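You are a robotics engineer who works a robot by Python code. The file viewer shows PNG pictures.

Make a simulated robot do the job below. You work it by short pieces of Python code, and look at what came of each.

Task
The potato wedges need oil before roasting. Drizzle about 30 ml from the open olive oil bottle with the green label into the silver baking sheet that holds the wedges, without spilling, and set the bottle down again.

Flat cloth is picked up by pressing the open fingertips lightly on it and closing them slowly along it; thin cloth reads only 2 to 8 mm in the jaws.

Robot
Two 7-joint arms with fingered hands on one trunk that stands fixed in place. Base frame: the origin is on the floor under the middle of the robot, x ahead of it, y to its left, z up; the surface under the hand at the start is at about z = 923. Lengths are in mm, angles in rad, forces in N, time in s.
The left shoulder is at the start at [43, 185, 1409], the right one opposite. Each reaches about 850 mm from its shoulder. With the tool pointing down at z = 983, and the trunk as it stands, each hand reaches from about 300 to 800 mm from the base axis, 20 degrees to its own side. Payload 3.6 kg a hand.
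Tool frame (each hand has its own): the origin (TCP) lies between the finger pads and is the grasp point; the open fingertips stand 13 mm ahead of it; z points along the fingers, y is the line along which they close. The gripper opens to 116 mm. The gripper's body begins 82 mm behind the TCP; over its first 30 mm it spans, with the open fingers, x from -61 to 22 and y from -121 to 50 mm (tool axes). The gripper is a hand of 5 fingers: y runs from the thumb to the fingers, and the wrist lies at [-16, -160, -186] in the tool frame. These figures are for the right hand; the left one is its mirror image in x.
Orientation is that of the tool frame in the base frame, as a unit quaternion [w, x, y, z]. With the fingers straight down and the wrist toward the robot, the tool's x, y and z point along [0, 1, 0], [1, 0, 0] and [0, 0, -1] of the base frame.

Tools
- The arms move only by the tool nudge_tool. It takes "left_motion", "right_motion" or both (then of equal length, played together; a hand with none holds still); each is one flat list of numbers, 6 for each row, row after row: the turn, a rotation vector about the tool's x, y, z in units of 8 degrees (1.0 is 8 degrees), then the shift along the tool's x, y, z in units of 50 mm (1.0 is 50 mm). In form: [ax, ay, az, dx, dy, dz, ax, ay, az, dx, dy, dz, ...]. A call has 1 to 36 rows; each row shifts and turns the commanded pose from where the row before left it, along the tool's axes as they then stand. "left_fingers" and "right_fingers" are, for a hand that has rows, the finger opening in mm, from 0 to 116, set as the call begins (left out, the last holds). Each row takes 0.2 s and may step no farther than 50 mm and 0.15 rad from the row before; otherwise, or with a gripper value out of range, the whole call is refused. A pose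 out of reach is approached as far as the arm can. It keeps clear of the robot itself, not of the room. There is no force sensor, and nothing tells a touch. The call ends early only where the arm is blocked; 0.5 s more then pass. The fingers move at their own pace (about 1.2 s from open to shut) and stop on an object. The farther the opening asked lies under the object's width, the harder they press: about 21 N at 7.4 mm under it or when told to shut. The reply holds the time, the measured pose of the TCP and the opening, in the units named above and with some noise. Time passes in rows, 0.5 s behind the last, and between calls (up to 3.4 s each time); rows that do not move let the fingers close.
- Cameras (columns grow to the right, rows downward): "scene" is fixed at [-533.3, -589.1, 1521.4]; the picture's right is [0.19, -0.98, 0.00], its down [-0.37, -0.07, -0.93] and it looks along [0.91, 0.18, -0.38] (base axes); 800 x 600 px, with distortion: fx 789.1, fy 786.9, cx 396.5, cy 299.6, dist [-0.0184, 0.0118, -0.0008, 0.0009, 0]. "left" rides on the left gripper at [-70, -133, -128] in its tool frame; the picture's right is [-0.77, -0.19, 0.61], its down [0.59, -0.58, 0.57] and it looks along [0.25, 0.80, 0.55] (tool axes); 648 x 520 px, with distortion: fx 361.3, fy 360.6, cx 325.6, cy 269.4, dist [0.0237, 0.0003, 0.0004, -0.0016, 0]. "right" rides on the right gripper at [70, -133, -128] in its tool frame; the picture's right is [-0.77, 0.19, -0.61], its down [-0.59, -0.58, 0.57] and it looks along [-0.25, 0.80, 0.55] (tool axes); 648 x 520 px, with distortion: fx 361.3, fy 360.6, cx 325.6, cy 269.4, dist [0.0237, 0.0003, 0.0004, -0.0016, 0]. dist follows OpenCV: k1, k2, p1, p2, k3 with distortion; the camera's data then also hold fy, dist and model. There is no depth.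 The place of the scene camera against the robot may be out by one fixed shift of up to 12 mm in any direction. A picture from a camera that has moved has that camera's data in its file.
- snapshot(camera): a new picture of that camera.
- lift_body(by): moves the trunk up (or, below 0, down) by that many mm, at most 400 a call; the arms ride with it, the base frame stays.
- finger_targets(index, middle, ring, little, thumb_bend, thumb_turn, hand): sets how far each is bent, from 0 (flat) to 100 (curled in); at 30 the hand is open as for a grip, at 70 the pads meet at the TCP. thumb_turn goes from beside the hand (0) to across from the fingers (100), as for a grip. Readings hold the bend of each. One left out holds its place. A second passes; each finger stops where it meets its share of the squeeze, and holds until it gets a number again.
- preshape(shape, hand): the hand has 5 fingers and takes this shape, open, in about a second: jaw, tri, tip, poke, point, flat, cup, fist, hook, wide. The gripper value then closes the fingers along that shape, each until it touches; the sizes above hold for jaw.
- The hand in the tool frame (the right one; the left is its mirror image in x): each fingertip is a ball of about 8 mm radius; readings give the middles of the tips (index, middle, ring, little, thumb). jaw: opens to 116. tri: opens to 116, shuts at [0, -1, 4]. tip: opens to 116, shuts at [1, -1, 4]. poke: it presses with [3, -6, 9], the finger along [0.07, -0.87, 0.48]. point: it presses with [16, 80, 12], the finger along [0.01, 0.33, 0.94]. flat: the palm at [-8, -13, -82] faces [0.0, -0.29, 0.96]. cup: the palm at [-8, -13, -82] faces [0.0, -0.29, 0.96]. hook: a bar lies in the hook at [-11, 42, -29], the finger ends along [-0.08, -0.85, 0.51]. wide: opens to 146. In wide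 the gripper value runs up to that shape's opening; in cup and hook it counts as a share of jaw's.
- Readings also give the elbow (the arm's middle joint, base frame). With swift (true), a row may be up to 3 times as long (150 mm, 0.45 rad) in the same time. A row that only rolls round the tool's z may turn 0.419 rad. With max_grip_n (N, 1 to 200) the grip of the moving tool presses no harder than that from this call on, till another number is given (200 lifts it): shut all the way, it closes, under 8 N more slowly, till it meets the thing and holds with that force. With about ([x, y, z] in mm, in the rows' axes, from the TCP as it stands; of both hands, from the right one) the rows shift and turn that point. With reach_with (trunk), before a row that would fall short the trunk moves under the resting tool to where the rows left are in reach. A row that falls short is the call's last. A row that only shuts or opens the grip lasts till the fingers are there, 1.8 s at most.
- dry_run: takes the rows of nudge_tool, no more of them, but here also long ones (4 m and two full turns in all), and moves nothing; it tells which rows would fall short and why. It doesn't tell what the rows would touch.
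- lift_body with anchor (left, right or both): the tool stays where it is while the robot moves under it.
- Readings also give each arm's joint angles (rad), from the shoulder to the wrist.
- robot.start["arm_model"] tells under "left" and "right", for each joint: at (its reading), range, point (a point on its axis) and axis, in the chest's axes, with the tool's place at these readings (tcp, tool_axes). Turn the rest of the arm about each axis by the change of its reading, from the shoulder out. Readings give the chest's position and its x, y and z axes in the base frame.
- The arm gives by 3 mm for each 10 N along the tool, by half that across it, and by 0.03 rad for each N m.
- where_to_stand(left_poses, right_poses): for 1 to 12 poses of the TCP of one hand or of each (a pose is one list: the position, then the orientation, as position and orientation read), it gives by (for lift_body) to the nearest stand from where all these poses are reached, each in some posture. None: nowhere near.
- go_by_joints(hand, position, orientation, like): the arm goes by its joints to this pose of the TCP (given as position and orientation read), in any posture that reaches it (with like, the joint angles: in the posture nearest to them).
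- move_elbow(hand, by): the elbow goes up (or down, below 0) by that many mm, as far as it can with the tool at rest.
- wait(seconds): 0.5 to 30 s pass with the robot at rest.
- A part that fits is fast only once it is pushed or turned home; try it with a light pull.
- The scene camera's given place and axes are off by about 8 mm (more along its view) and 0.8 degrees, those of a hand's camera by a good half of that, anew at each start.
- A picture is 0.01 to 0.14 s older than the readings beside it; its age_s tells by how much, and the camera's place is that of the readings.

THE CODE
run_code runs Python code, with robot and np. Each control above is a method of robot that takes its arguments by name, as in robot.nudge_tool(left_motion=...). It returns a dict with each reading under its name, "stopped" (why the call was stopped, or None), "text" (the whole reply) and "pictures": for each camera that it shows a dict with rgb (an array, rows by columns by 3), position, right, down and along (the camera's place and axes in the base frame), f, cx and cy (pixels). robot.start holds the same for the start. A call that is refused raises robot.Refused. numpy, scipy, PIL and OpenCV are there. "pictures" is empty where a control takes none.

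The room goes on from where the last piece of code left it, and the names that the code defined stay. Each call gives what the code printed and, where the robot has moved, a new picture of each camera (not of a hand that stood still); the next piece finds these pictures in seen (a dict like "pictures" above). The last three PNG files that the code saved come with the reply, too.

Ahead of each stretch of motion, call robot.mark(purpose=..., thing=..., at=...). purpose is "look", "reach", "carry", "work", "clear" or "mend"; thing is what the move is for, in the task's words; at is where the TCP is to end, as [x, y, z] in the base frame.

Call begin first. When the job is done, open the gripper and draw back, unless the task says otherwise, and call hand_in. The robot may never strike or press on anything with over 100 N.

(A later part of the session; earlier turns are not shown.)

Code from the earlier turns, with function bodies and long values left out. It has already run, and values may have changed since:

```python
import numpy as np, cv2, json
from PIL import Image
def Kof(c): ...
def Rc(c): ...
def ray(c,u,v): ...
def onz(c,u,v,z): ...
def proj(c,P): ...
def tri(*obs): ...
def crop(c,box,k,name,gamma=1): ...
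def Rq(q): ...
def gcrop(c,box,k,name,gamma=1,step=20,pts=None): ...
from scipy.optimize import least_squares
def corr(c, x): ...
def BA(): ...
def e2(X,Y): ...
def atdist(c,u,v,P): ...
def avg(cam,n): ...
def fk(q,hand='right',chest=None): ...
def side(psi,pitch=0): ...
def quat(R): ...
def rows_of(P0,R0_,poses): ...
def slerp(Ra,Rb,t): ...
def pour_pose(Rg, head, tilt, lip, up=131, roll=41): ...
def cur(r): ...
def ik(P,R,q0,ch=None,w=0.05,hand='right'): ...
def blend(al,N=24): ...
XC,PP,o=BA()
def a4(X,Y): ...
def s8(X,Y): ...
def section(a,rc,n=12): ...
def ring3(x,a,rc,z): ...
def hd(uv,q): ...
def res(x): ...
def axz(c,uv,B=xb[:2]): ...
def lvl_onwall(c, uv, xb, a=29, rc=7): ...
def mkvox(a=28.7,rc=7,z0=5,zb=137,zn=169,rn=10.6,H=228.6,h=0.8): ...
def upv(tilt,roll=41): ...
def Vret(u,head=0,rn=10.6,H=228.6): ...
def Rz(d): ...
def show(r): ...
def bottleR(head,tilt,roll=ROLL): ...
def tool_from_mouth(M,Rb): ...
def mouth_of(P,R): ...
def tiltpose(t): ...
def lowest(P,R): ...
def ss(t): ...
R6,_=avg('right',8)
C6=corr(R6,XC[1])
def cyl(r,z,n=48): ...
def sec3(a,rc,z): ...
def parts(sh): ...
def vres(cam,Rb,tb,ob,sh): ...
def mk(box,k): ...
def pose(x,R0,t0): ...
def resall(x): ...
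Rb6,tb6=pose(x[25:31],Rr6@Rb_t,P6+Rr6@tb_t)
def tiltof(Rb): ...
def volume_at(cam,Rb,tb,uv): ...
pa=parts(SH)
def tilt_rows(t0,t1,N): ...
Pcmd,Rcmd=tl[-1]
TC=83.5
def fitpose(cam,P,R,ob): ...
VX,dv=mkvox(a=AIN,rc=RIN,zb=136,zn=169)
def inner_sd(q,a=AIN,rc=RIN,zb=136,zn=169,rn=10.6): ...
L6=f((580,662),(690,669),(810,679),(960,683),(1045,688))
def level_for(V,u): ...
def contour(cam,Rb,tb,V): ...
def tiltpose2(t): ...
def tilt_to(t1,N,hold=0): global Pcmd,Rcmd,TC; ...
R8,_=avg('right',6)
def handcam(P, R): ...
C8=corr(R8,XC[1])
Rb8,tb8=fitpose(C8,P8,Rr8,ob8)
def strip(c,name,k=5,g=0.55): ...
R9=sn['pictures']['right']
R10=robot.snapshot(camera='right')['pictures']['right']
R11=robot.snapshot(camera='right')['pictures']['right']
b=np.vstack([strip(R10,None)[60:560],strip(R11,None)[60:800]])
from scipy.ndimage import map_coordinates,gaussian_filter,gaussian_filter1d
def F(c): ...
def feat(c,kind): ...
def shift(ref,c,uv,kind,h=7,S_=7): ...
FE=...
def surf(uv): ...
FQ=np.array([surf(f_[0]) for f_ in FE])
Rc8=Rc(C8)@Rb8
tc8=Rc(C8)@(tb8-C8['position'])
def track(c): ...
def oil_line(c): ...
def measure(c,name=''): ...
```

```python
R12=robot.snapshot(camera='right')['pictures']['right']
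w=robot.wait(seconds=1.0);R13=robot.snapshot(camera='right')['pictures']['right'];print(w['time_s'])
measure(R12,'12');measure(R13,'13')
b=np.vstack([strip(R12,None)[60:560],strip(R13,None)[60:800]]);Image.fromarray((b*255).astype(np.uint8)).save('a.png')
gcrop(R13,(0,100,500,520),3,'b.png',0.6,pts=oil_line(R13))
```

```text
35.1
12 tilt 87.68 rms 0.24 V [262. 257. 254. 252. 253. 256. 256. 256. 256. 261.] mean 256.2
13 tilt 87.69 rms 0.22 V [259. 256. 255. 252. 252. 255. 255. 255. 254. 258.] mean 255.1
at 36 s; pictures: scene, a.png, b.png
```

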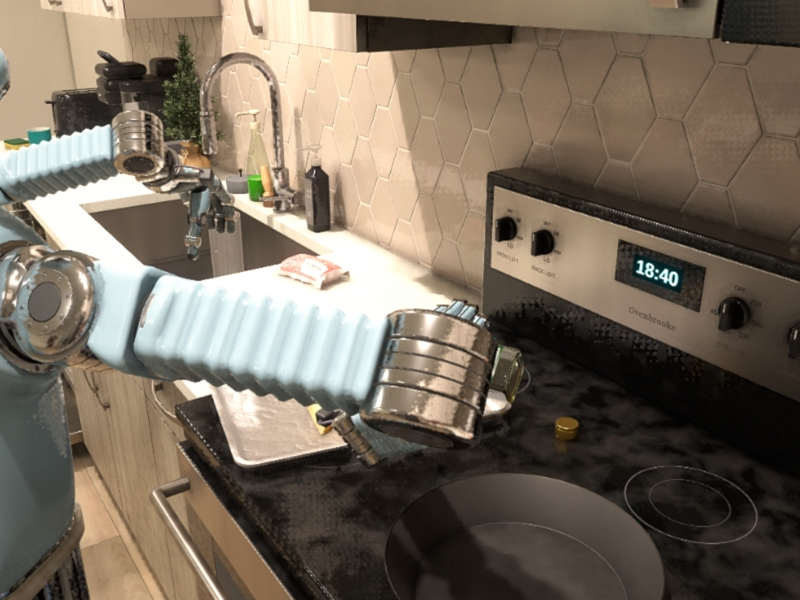

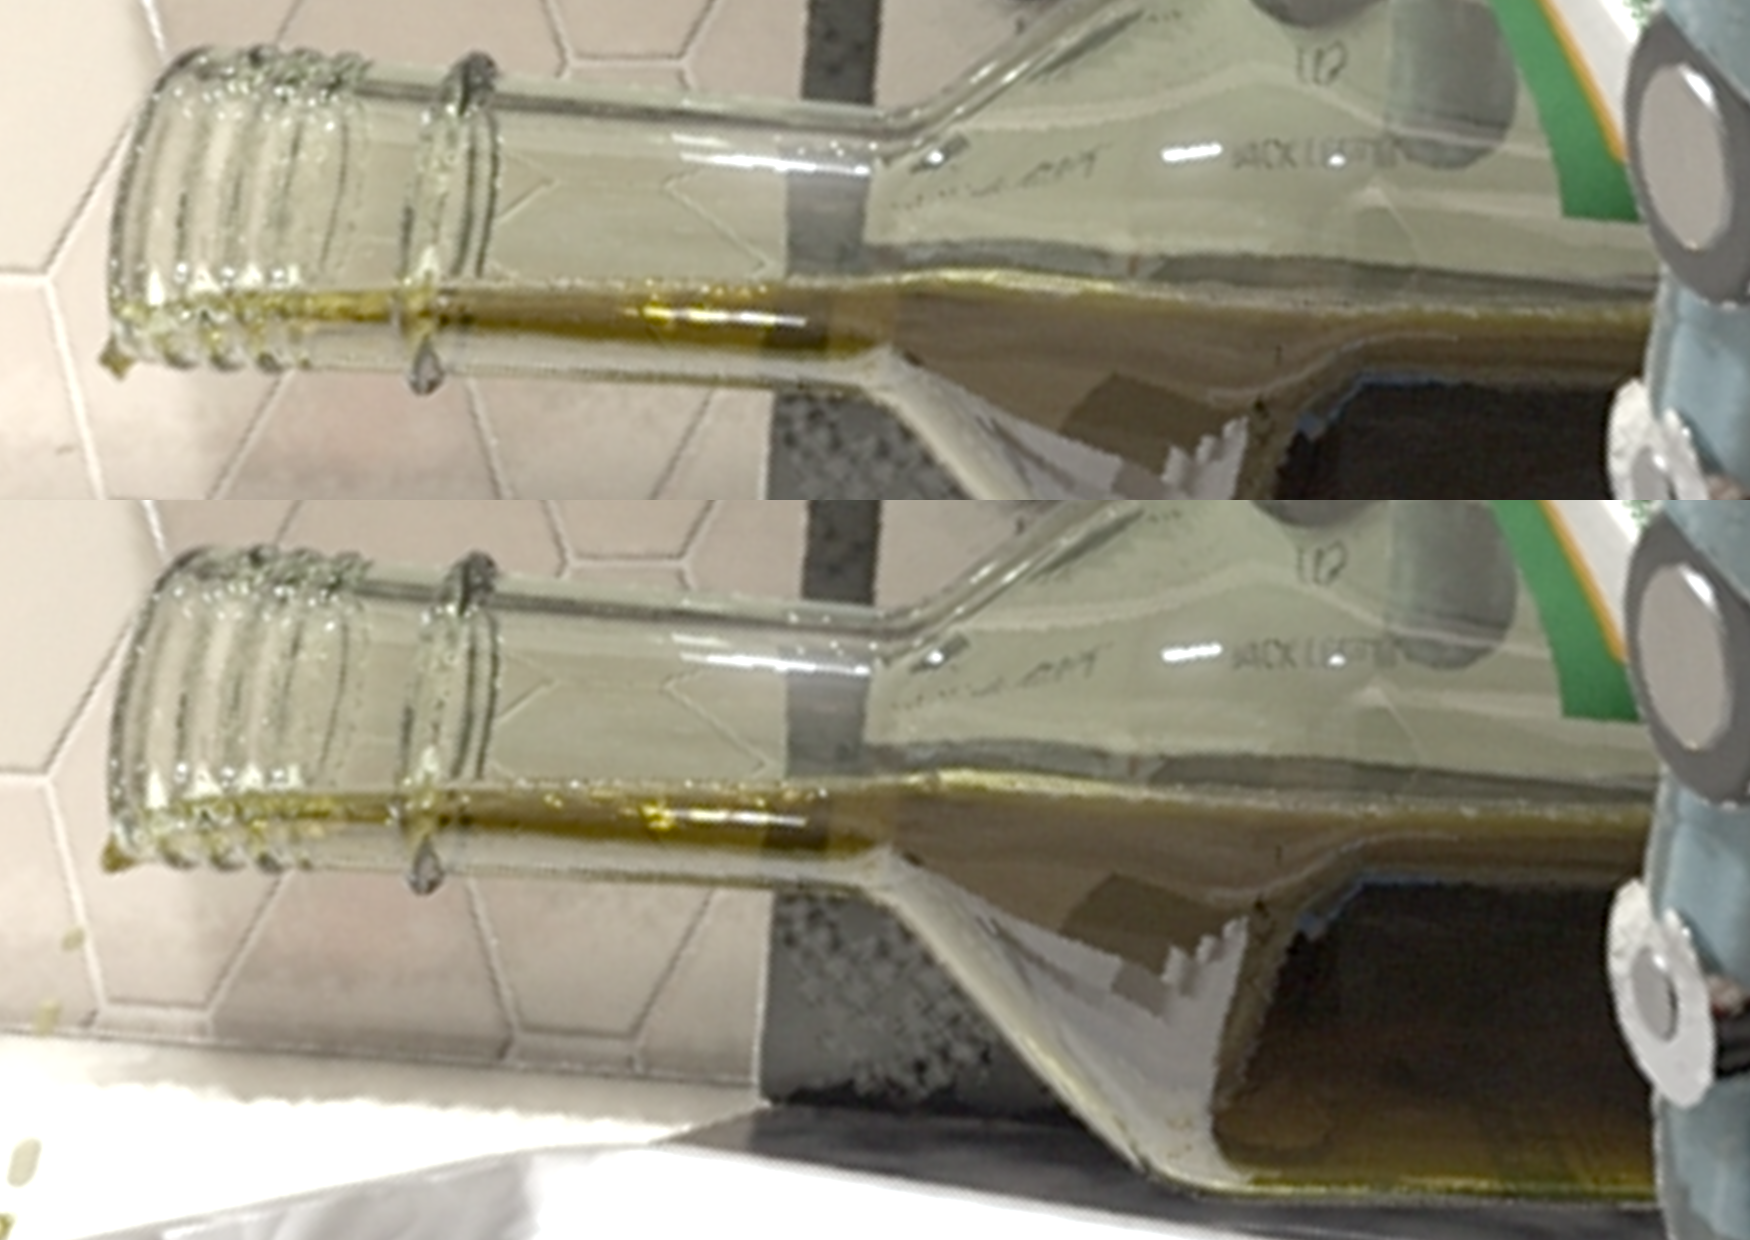

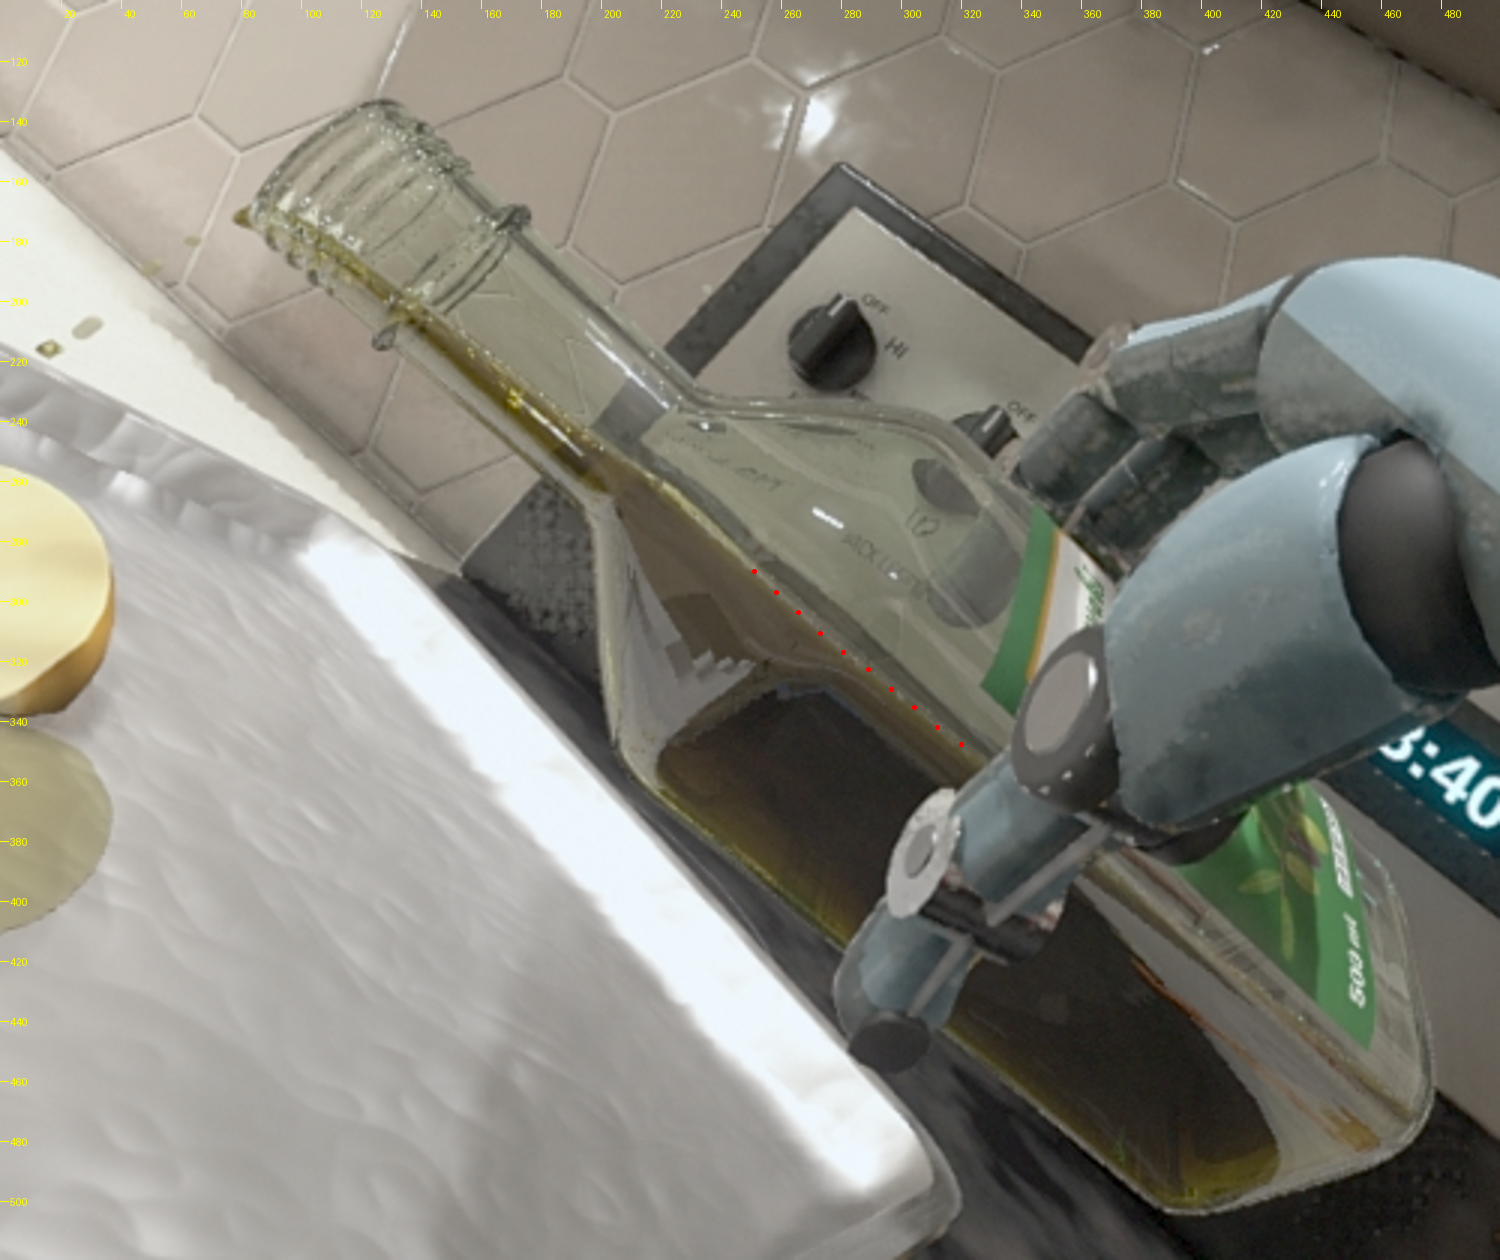

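```python
import time
hist=[]
def reading(tag):
    c=robot.snapshot(camera='right')['pictures']['right'];v=measure(c,tag);hist.append((tag,c,v));return v
v=reading('a')
if v>249:
    r=tilt_to(92.4,2,hold=1);v=reading('b %.1f'%r['time_s'])
    for i in range(7):
        if v<=246.3: break
        r=robot.wait(seconds=0.5);v=reading('c %.1f'%r['time_s'])
t0=TC;off=Pcmd-tiltpose(t0)[0];back=[]
for t in np.linspace(0,1,14)[1:]:
    a=0.25*t+0.75*ss(t) if t<.5 else 0.5+ (0.25*t+0.75*ss(t)-0.5)
    a=ss(0.08+0.92*t);a=(a-ss(0.08))/(1-ss(0.08))
    p,R=tiltpose(t0+(50-t0)*a);back.append((p+off*(1-a),R))
robot.mark(purpose='work',thing='olive oil bottle with the green label',at=[float(x_) for x_ in back[-1][0]])
r14=robot.nudge_tool(right_motion=rows_of(Pcmd,Rcmd,back));Pcmd,Rcmd=back[-1];TC=50;show(r14)
b=np.vstack([strip(h[1],None)[200:480] for h in hist[-5:]]);Image.fromarray((b*255).astype(np.uint8)).save('a.png')
gcrop(hist[-1][1],(0,100,500,520),3,'b.png',0.6,pts=oil_line(hist[-1][1]))
```

```text
a tilt 86.78 rms 0.22 V [258. 256. 253. 250. 247. 241. 242. 244. 248. 255.] mean 249.6
t 39.7 [ 439.  -464.6 1020.6] hand tilt (np.float64(92.11), np.float64(42.2)) None [-6.5, -503.2, 1228.4]
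b 39.7 tilt 87.15 rms 0.24 V [254. 252. 250. 247. 248. 247. 247. 246. 248. 249.] mean 248.7
c 40.6 tilt 87.15 rms 0.24 V [254. 253. 250. 247. 248. 248. 247. 246. 247. 250.] mean 248.9
c 41.2 tilt 88.04 rms 0.25 V [260. 260. 256. 249. 247. 248. 249. 251. 251. 253.] mean 252.5
c 43.3 tilt 87.49 rms 0.21 V [253. 251. 249. 245. 243. 246. 246. 244. 246. 248.] mean 247.1
c 45.5 tilt 87.45 rms 0.25 V [254. 251. 249. 246. 247. 249. 247. 246. 249. 250.] mean 248.7
c 46.0 tilt 87.45 rms 0.23 V [254. 251. 249. 246. 247. 248. 248. 246. 248. 250.] mean 248.5
c 46.6 tilt 87.45 rms 0.24 V [254. 252. 250. 245. 245. 249. 247. 246. 248. 251.] mean 248.6
c 47.1 tilt 87.44 rms 0.23 V [254. 252. 251. 246. 248. 249. 247. 246. 249. 250.] mean 249.1
time_s: 49.8
right_position: [437.8, -465.6, 1076.5]
right_orientation: [0.09, 0.781, 0.433, 0.442]
right_opening: 71.0
right_shape: jaw
right_bend: [49.0, 49.0, 50.0, 53.0, 42.0, 100.0]
right_fingertips: [[8.7, 38.2, 6.4], [-9.9, 37.7, 5.2], [-27.4, 37.6, 0.9], [-44.0, 36.2, -17.5], [-0.7, -45.6, 6.6]]
right_joint angles: [-0.794, 1.452, 0.204, 2.182, 2.278, 0.824, -0.227]
right_elbow: [-44.4, -494.7, 1241.3]
right joints allow a turn about the tool's z of: [0.349, -5.411]
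trunk travel left (down, up): [-436.0, 326.0]
chest position: [16.9, -0.9, 1245.3]
chest axes: [[0.9984, 0.0, -0.057], [0.0, 1.0, 0.0008], [0.057, -0.0008, 0.9984]] None
at 50 s; pictures: scene, right, a.png, b.png
```

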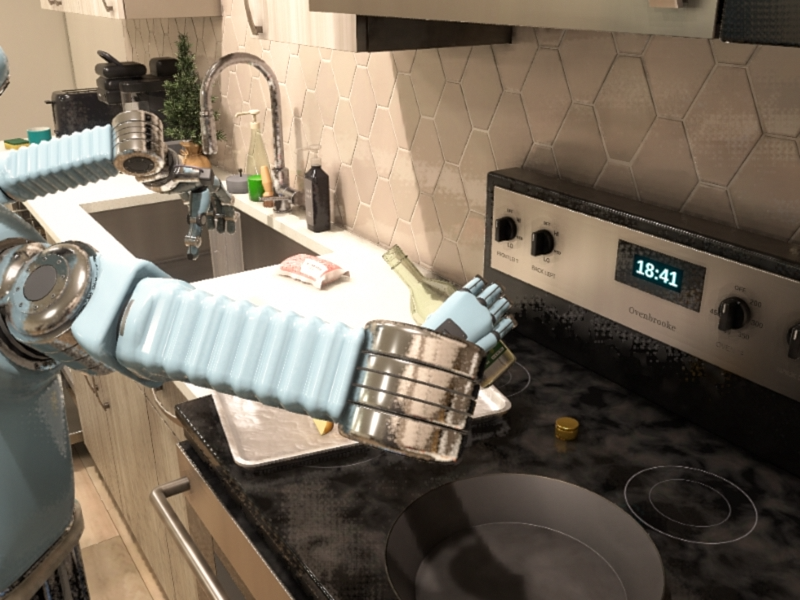

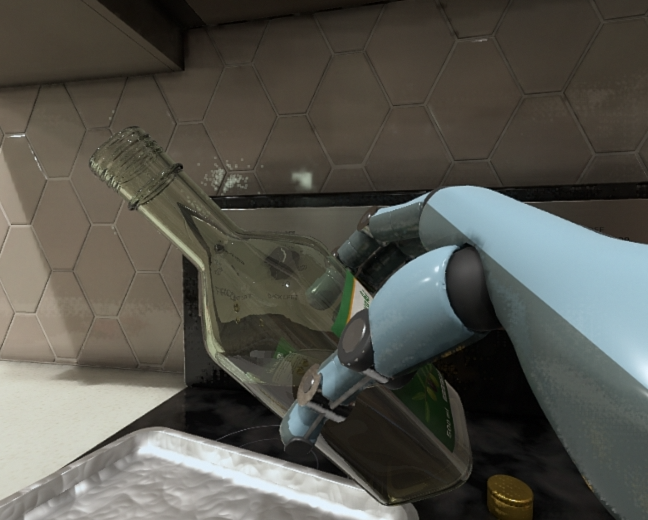

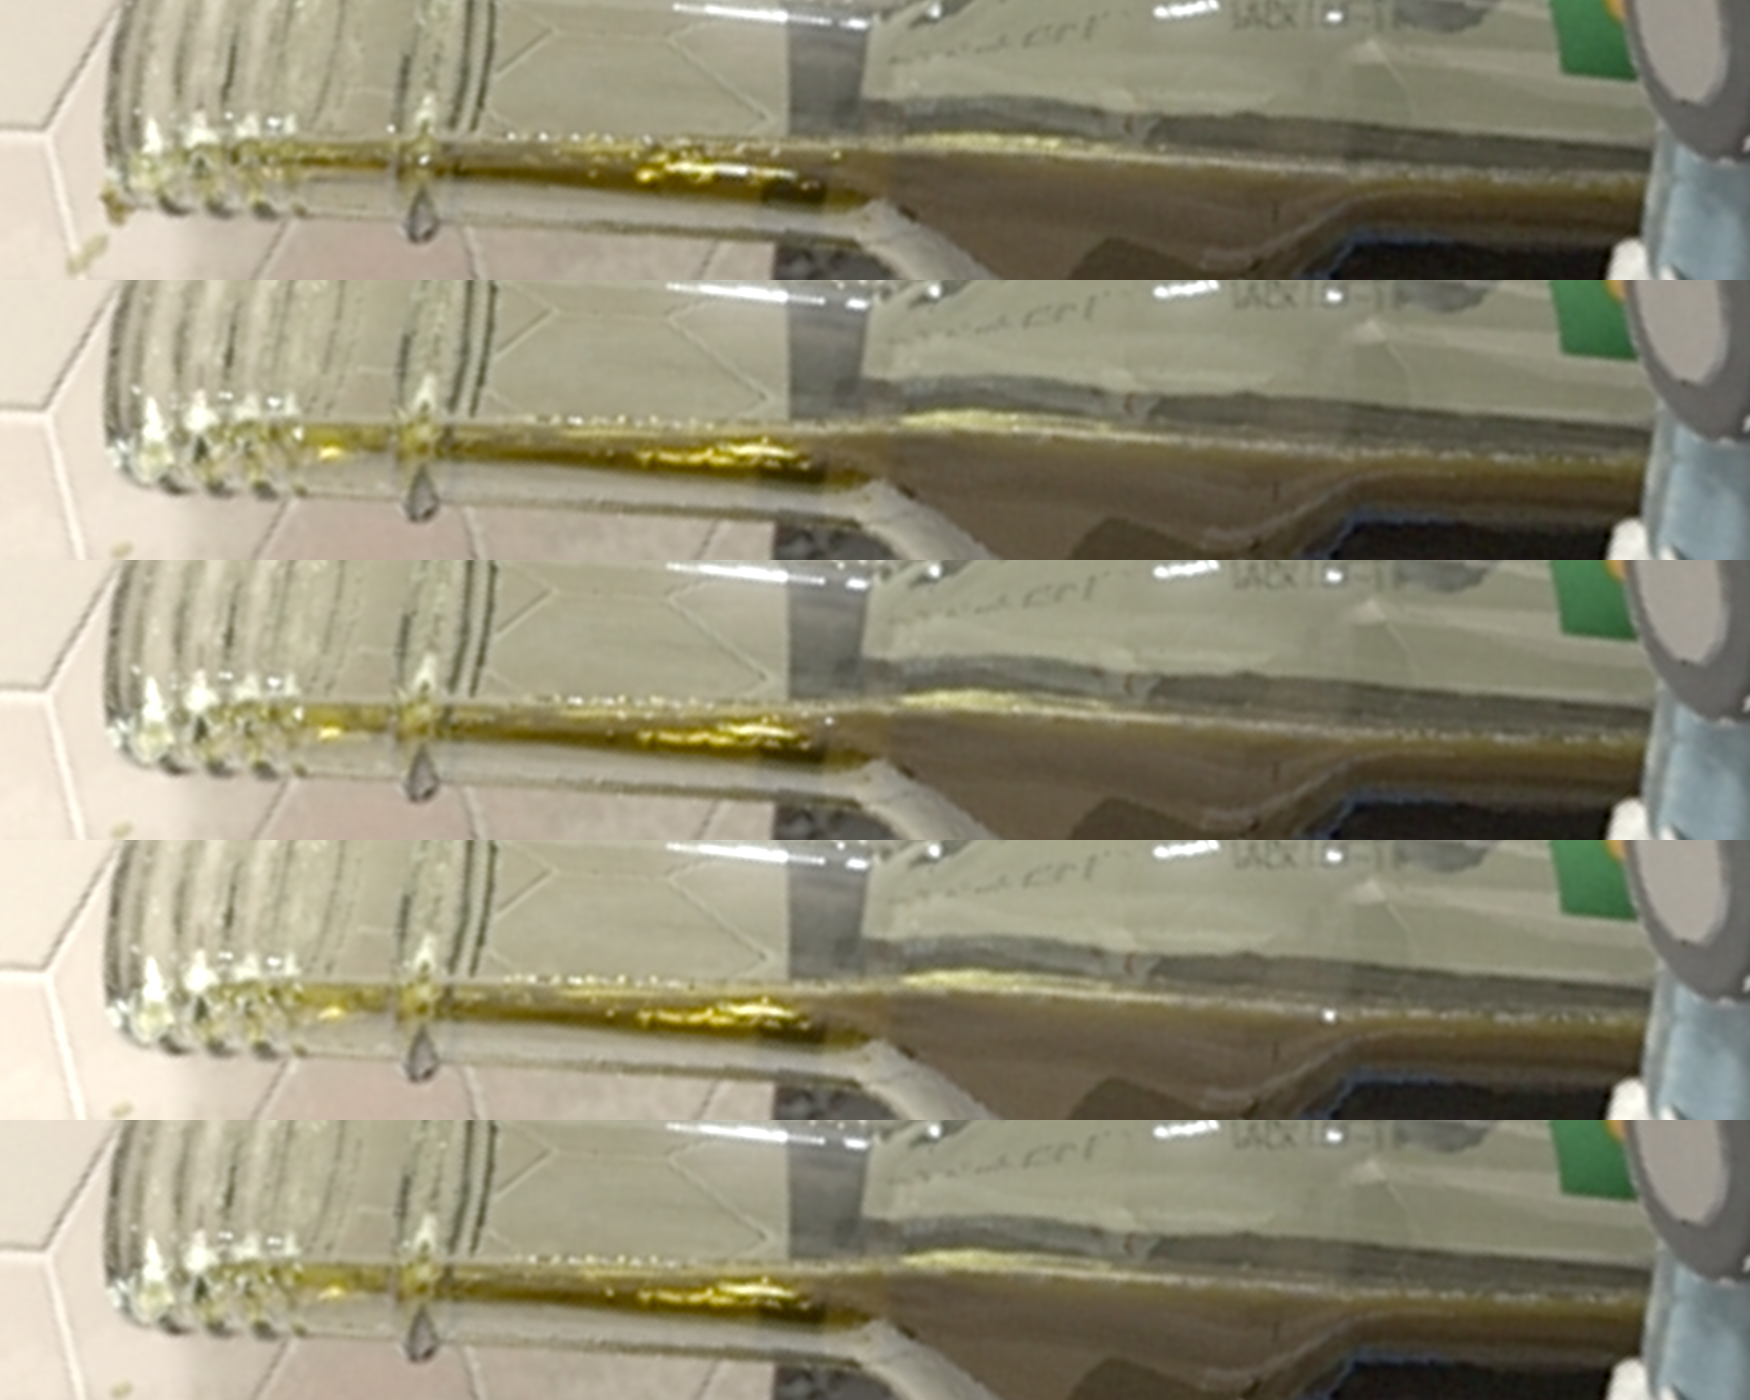

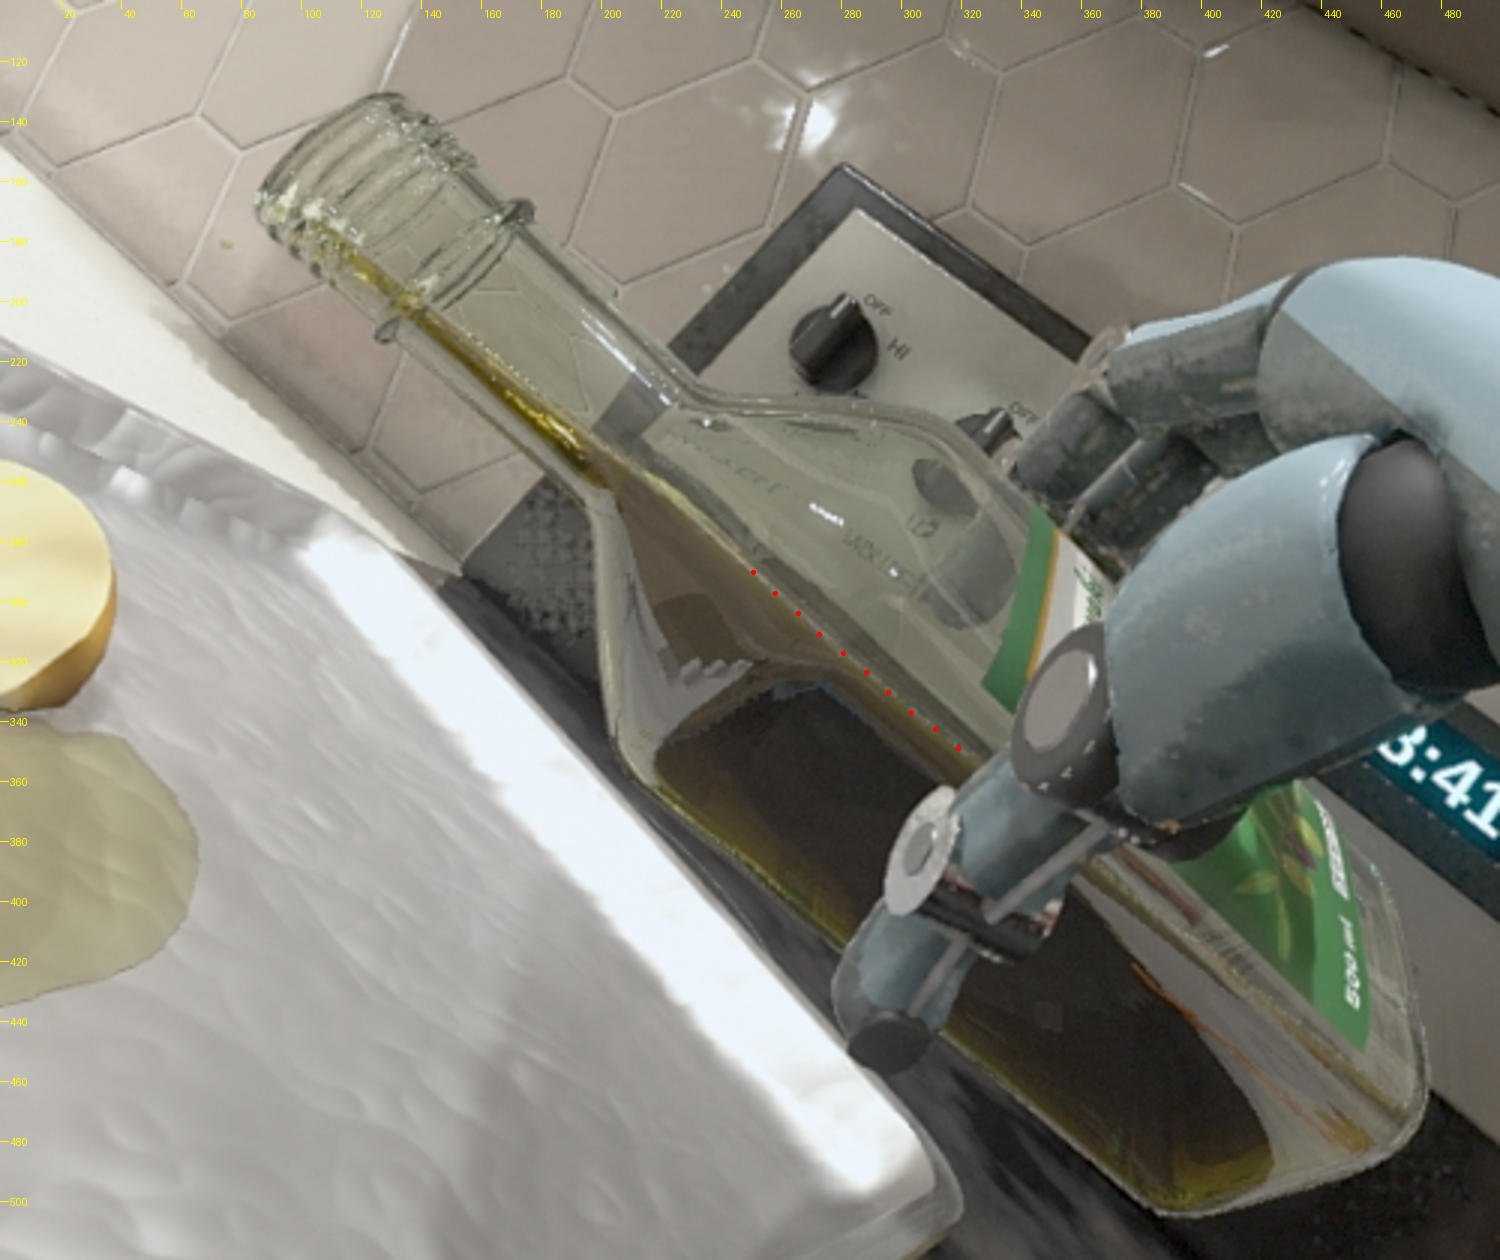

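```python
R14,_=avg('right',8);C14=corr(R14,XC[1]);P14,Rr14=cur(r14)
gcrop(R14,(60,120,500,510),3,'a.png',0.55)
gcrop(R14,(185,300,345,430),9,'b.png',0.55,step=10)
```

```text
at 50 s; pictures: a.png, b.png
```

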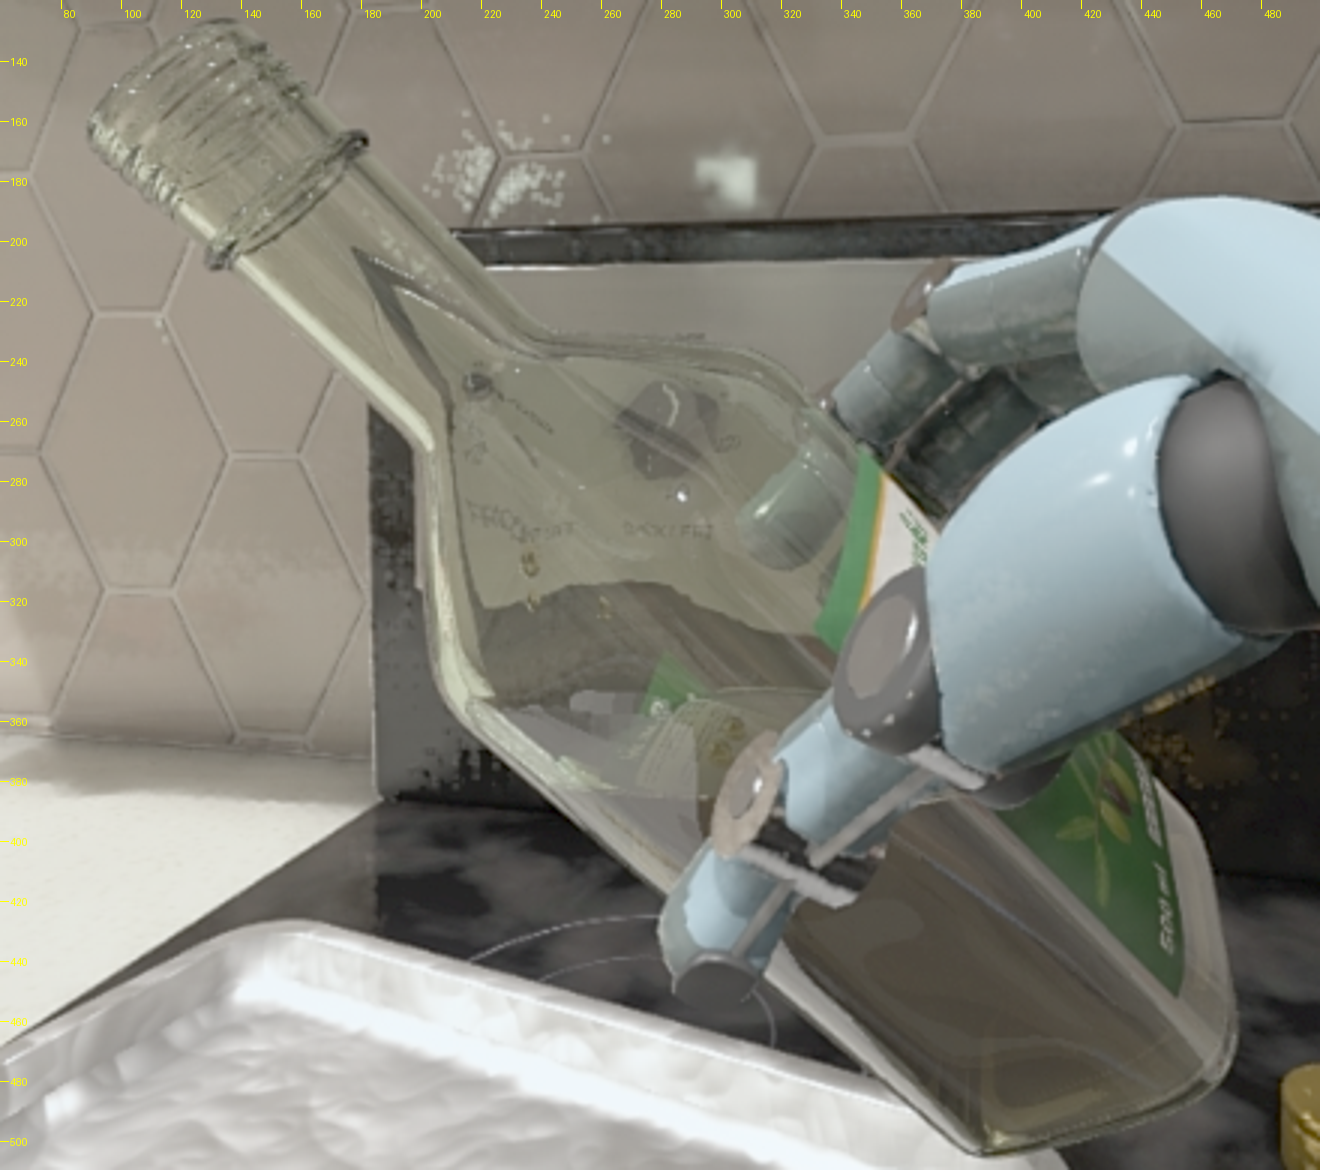

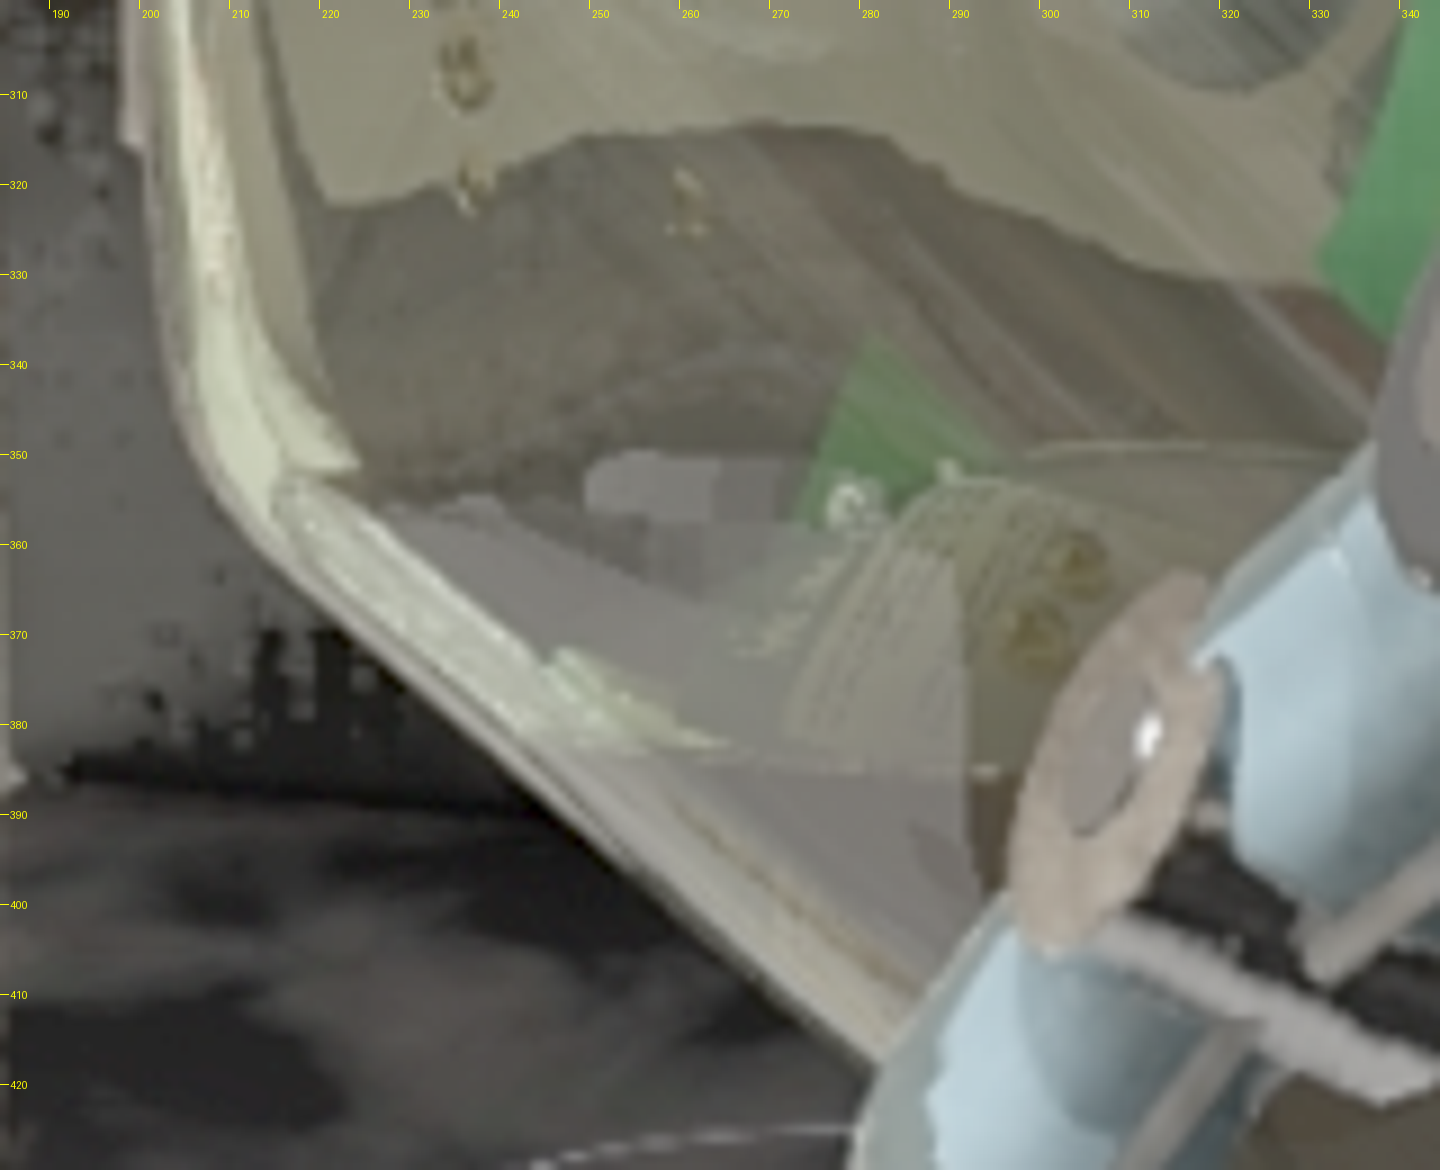

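```python
f=mk((60,120),3)
ob14=dict(ring=f((210,268),(368,137)),UL=f((814,630))[0],UR=f((862,446))[0],LL=f((1177,995))[0],
 body=f((470,733),(560,806),(650,882),(830,1036),(900,1099),(950,1141),(990,1156),(1080,1141),(1170,1114),(1222,1085),(1237,1030),(1222,920),(1200,830),(1160,775),(790,374),(815,400)),
 neck=f((260,303),(330,368),(395,430),(390,180),(450,241),(505,301)),mouth=f((225,18),(86,130),(140,55)))
Rb14,tb14=fitpose(C14,P14,Rr14,ob14)
f=mk((185,300),9);L14=f((620,755),(740,762),(850,768),(985,771))
print('before',[volume_at(C6,Rb6,tb6,uv)[2] for uv in L6],[volume_at(C6,Rb6,tb6,uv)[0] for uv in L6])
print('after',[volume_at(C14,Rb14,tb14,uv)[2] for uv in L14],[volume_at(C14,Rb14,tb14,uv)[0] for uv in L14])
# the same with the patch tracker, for both pictures
for c,Ls in((R6,L6),(R14,L14)):
    try:
        cam,Rb,tb,e=track(c);print(tiltof(Rb),round(e,2),[volume_at(cam,Rb,tb,uv)[2] for uv in Ls])
    except Exception as ex: print(ex)
# puddle
c=corr(hist[-1][1],XC[1]);f=mk((0,100),3)
pe=np.array([onz(c,*uv,928) for uv in f((2,724),(60,731),(120,738),(170,785),(198,860),(180,930),(130,970),(60,990),(2,1005))]);print(pe)
gcrop(R14,(60,120,500,510),3,'a.png',0.55,pts=np.r_[proj(C14,np.vstack(list(pa.values()))@Rb14.T+tb14),contour(C14,Rb14,tb14,245)])
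```

```text
slip (tool axes) [4.4 6.1 2. ] [ 1.9  0.4 -0.6] rms 0.81 tilt (np.float64(44.11), np.float64(40.0)) hand (np.float64(50.12), np.float64(42.0)) mouth [ 460.7 -372.2 1171.4]
before [np.float64(269.1), np.float64(269.3), np.float64(268.7), np.float64(270.9), np.float64(271.1)] [array([ 17.2,  29.5, 119.6]), array([ 12.5,  29.5, 115.7]), array([  7.5,  29.5, 111.3]), array([  1. ,  29.5, 106.4]), array([ -2.5,  29.5, 103.5])]
after [np.float64(246.9), np.float64(248.1), np.float64(248.4), np.float64(250.2)] [array([ 21.5,  29.1, 111.9]), array([ 15.6,  29.5, 108.2]), array([ 10.8,  29.5, 104.6]), array([  4.6,  29.5, 100.5])]
(np.float64(47.91), np.float64(38.8)) 0.45 [np.float64(271.4), np.float64(271.4), np.float64(270.7), np.float64(272.8), np.float64(273.0)]
(np.float64(44.36), np.float64(40.7)) 0.73 [np.float64(242.6), np.float64(245.1), np.float64(245.6), np.float64(247.6)]
[[ 489.8 -357.9  928. ]
 [ 495.9 -364.8  928. ]
 [ 503.2 -372.9  928. ]
 [ 495.5 -382.5  928. ]
 [ 476.6 -389.7  928. ]
 [ 456.8 -389.7  928. ]
 [ 444.  -385.   928. ]
 [ 435.5 -378.3  928. ]
 [ 429.6 -373.4  928. ]]
at 50 s; pictures: a.png
```

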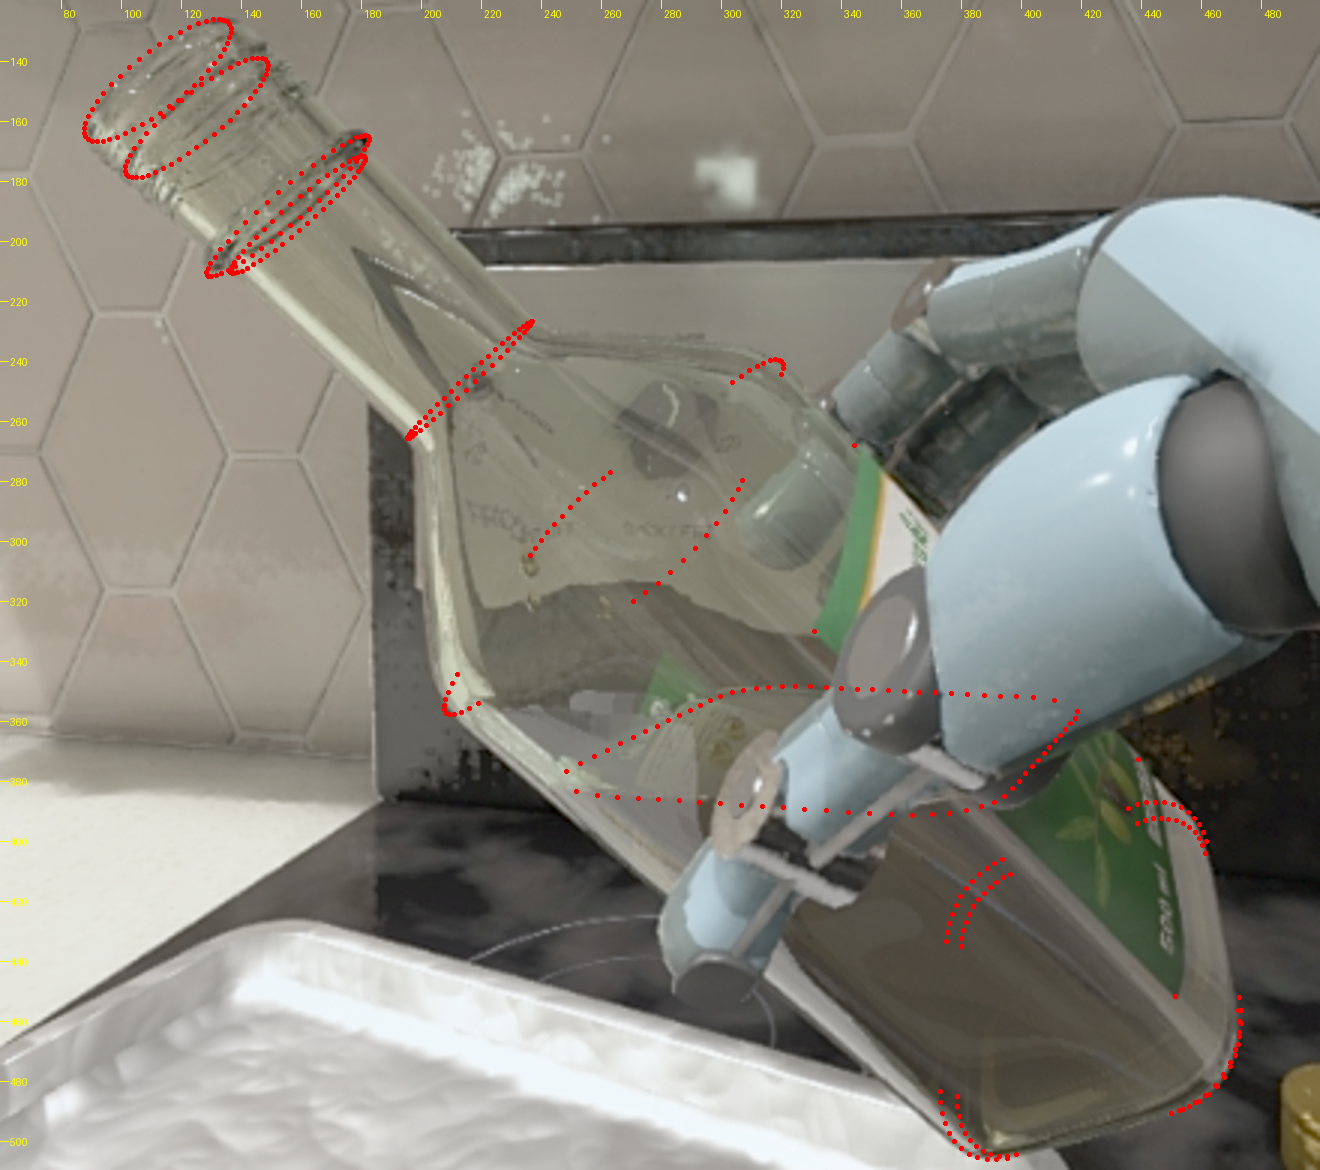

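```python
F8={k:feat(R8,k) for k in 'ig'};VXs=VX[np.random.default_rng(0).choice(len(VX),len(VX)//4,replace=False)];dvs=dv*len(VX)/len(VXs)
def shift2(B,uv,kind,h,S_=12):
    A=F8[kind];u,v=int(round(uv[0])),int(round(uv[1]));B=np.pad(B,20,mode='edge')
    m=cv2.matchTemplate(B[v+20-h-S_:v+20+h+S_+1,u+20-h-S_:u+20+h+S_+1],A[v-h:v+h+1,u-h:u+h+1],cv2.TM_CCOEFF_NORMED)
    m=cv2.resize(m,None,fx=8,fy=8,interpolation=cv2.INTER_CUBIC);j,i=np.unravel_index(m.argmax(),m.shape)
    return np.array([(i+.5)/8-.5-S_,(j+.5)/8-.5-S_]),min(1,m.max())
def track(c):
    cam=corr(c,XC[1]);FB={k:feat(c,k) for k in 'ig'};sh=[shift2(FB[k],uv,k,h) for uv,k,h,_ in FE]
    uv=np.array([f_[0] for f_ in FE])+np.array([a for a,_ in sh]);w=np.array([max(0,(b-.4)/.6) for _,b in sh])
    Ra=Rc(cam).T@Rc8;ta=cam['position']+Rc(cam).T@tc8
    def rs(x):
        R,t=pose(x,Ra,ta);return np.r_[((proj(cam,FQ@R.T+t)-uv)*w[:,None]).ravel()/.4,x[:3]/.03,x[3:]/1.]
    o=least_squares(rs,np.zeros(6),loss='soft_l1',x_scale=[.01]*3+[1]*3,ftol=1e-4)
    return (cam,)+pose(o.x,Ra,ta)+(np.sqrt((o.fun[:-6]**2).mean())*.4,)
def measure2(c,name=''):
    cam,Rb,tb,e=track(c);h=VXs@Rb[2].astype(np.float32);v=[]
    for uv in oil_line(c)[3:]:
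        o,d=ray(cam,*uv);p=o+np.arange(100,240,.2)[:,None]*d;i=(inner_sd((p-tb)@Rb)<0).argmax();v.append((h<p[i,2]-tb[2]).sum()*dvs)
    v=np.array(v);print(name,'tilt',tiltof(Rb)[0],'rms %.2f'%e,v.round(0),'mean %.1f'%v.mean());return v.mean(),tiltof(Rb)[0],e
t_=time.time()
for n,c in[('8',R8),('9',R9),('10',R10),('11',R11),('12',R12),('13',R13)]+[(h[0],h[1]) for h in hist]: measure2(c,n)
print((time.time()-t_)/15)
t1=91.0;off=tiltpose2(t1)[0]-tiltpose(t1)[0];fw=[]
for t in np.linspace(0,1,16)[1:]:
    a=ss(t);p,R=tiltpose(50+(t1-50)*a);fw.append((p+off*a,R))
robot.mark(purpose='work',thing='olive oil bottle with the green label',at=[float(x_) for x_ in fw[-1][0]])
r15=robot.nudge_tool(right_motion=rows_of(Pcmd,Rcmd,fw));Pcmd,Rcmd=fw[-1];TC=t1;print(r15['time_s'],cur(r15)[0],r15['right_elbow'])
R15=robot.snapshot(camera='right')['pictures']['right'];measure2(R15,'now')
gcrop(R15,(0,100,500,520),3,'b.png',0.6,pts=oil_line(R15))
```

```text
8 tilt 85.43 rms 0.12 [266. 291. 287. 268. 268. 269. 273.] mean 274.4
9 tilt 86.38 rms 0.18 [270. 275. 275. 271. 270. 274. 278.] mean 273.5
10 tilt 86.4 rms 0.19 [268. 271. 271. 269. 267. 269. 275.] mean 270.1
11 tilt 88.21 rms 0.31 [273. 272. 275. 276. 270. 278. 278.] mean 274.7
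12 tilt 87.68 rms 0.22 [251. 252. 255. 255. 255. 255. 260.] mean 255.0
13 tilt 87.69 rms 0.20 [251. 251. 255. 255. 255. 254. 258.] mean 254.1
a tilt 86.76 rms 0.23 [250. 246. 241. 242. 244. 248. 255.] mean 246.8
b 39.7 tilt 87.12 rms 0.25 [246. 248. 247. 247. 246. 248. 249.] mean 247.2
c 40.6 tilt 87.14 rms 0.27 [247. 247. 248. 246. 246. 246. 250.] mean 247.2
c 41.2 tilt 88.03 rms 0.29 [248. 247. 248. 249. 251. 251. 253.] mean 249.4
c 43.3 tilt 87.5 rms 0.26 [245. 243. 246. 245. 243. 245. 247.] mean 244.7
c 45.5 tilt 87.45 rms 0.29 [245. 246. 248. 246. 245. 248. 250.] mean 247.0
c 46.0 tilt 87.45 rms 0.29 [245. 246. 247. 247. 245. 248. 249.] mean 246.7
c 46.6 tilt 87.45 rms 0.28 [244. 244. 248. 247. 245. 248. 250.] mean 246.5
c 47.1 tilt 87.44 rms 0.28 [246. 248. 248. 247. 245. 248. 249.] mean 247.2
0.09454345703125
53.5 [ 439.7 -464.1 1023.7] [-2.1, -502.5, 1234.5]
now tilt 81.89 rms 1.54 [329. 327. 324. 330. 315. 242. 243.] mean 301.6
at 55 s; pictures: scene, right, b.png
```

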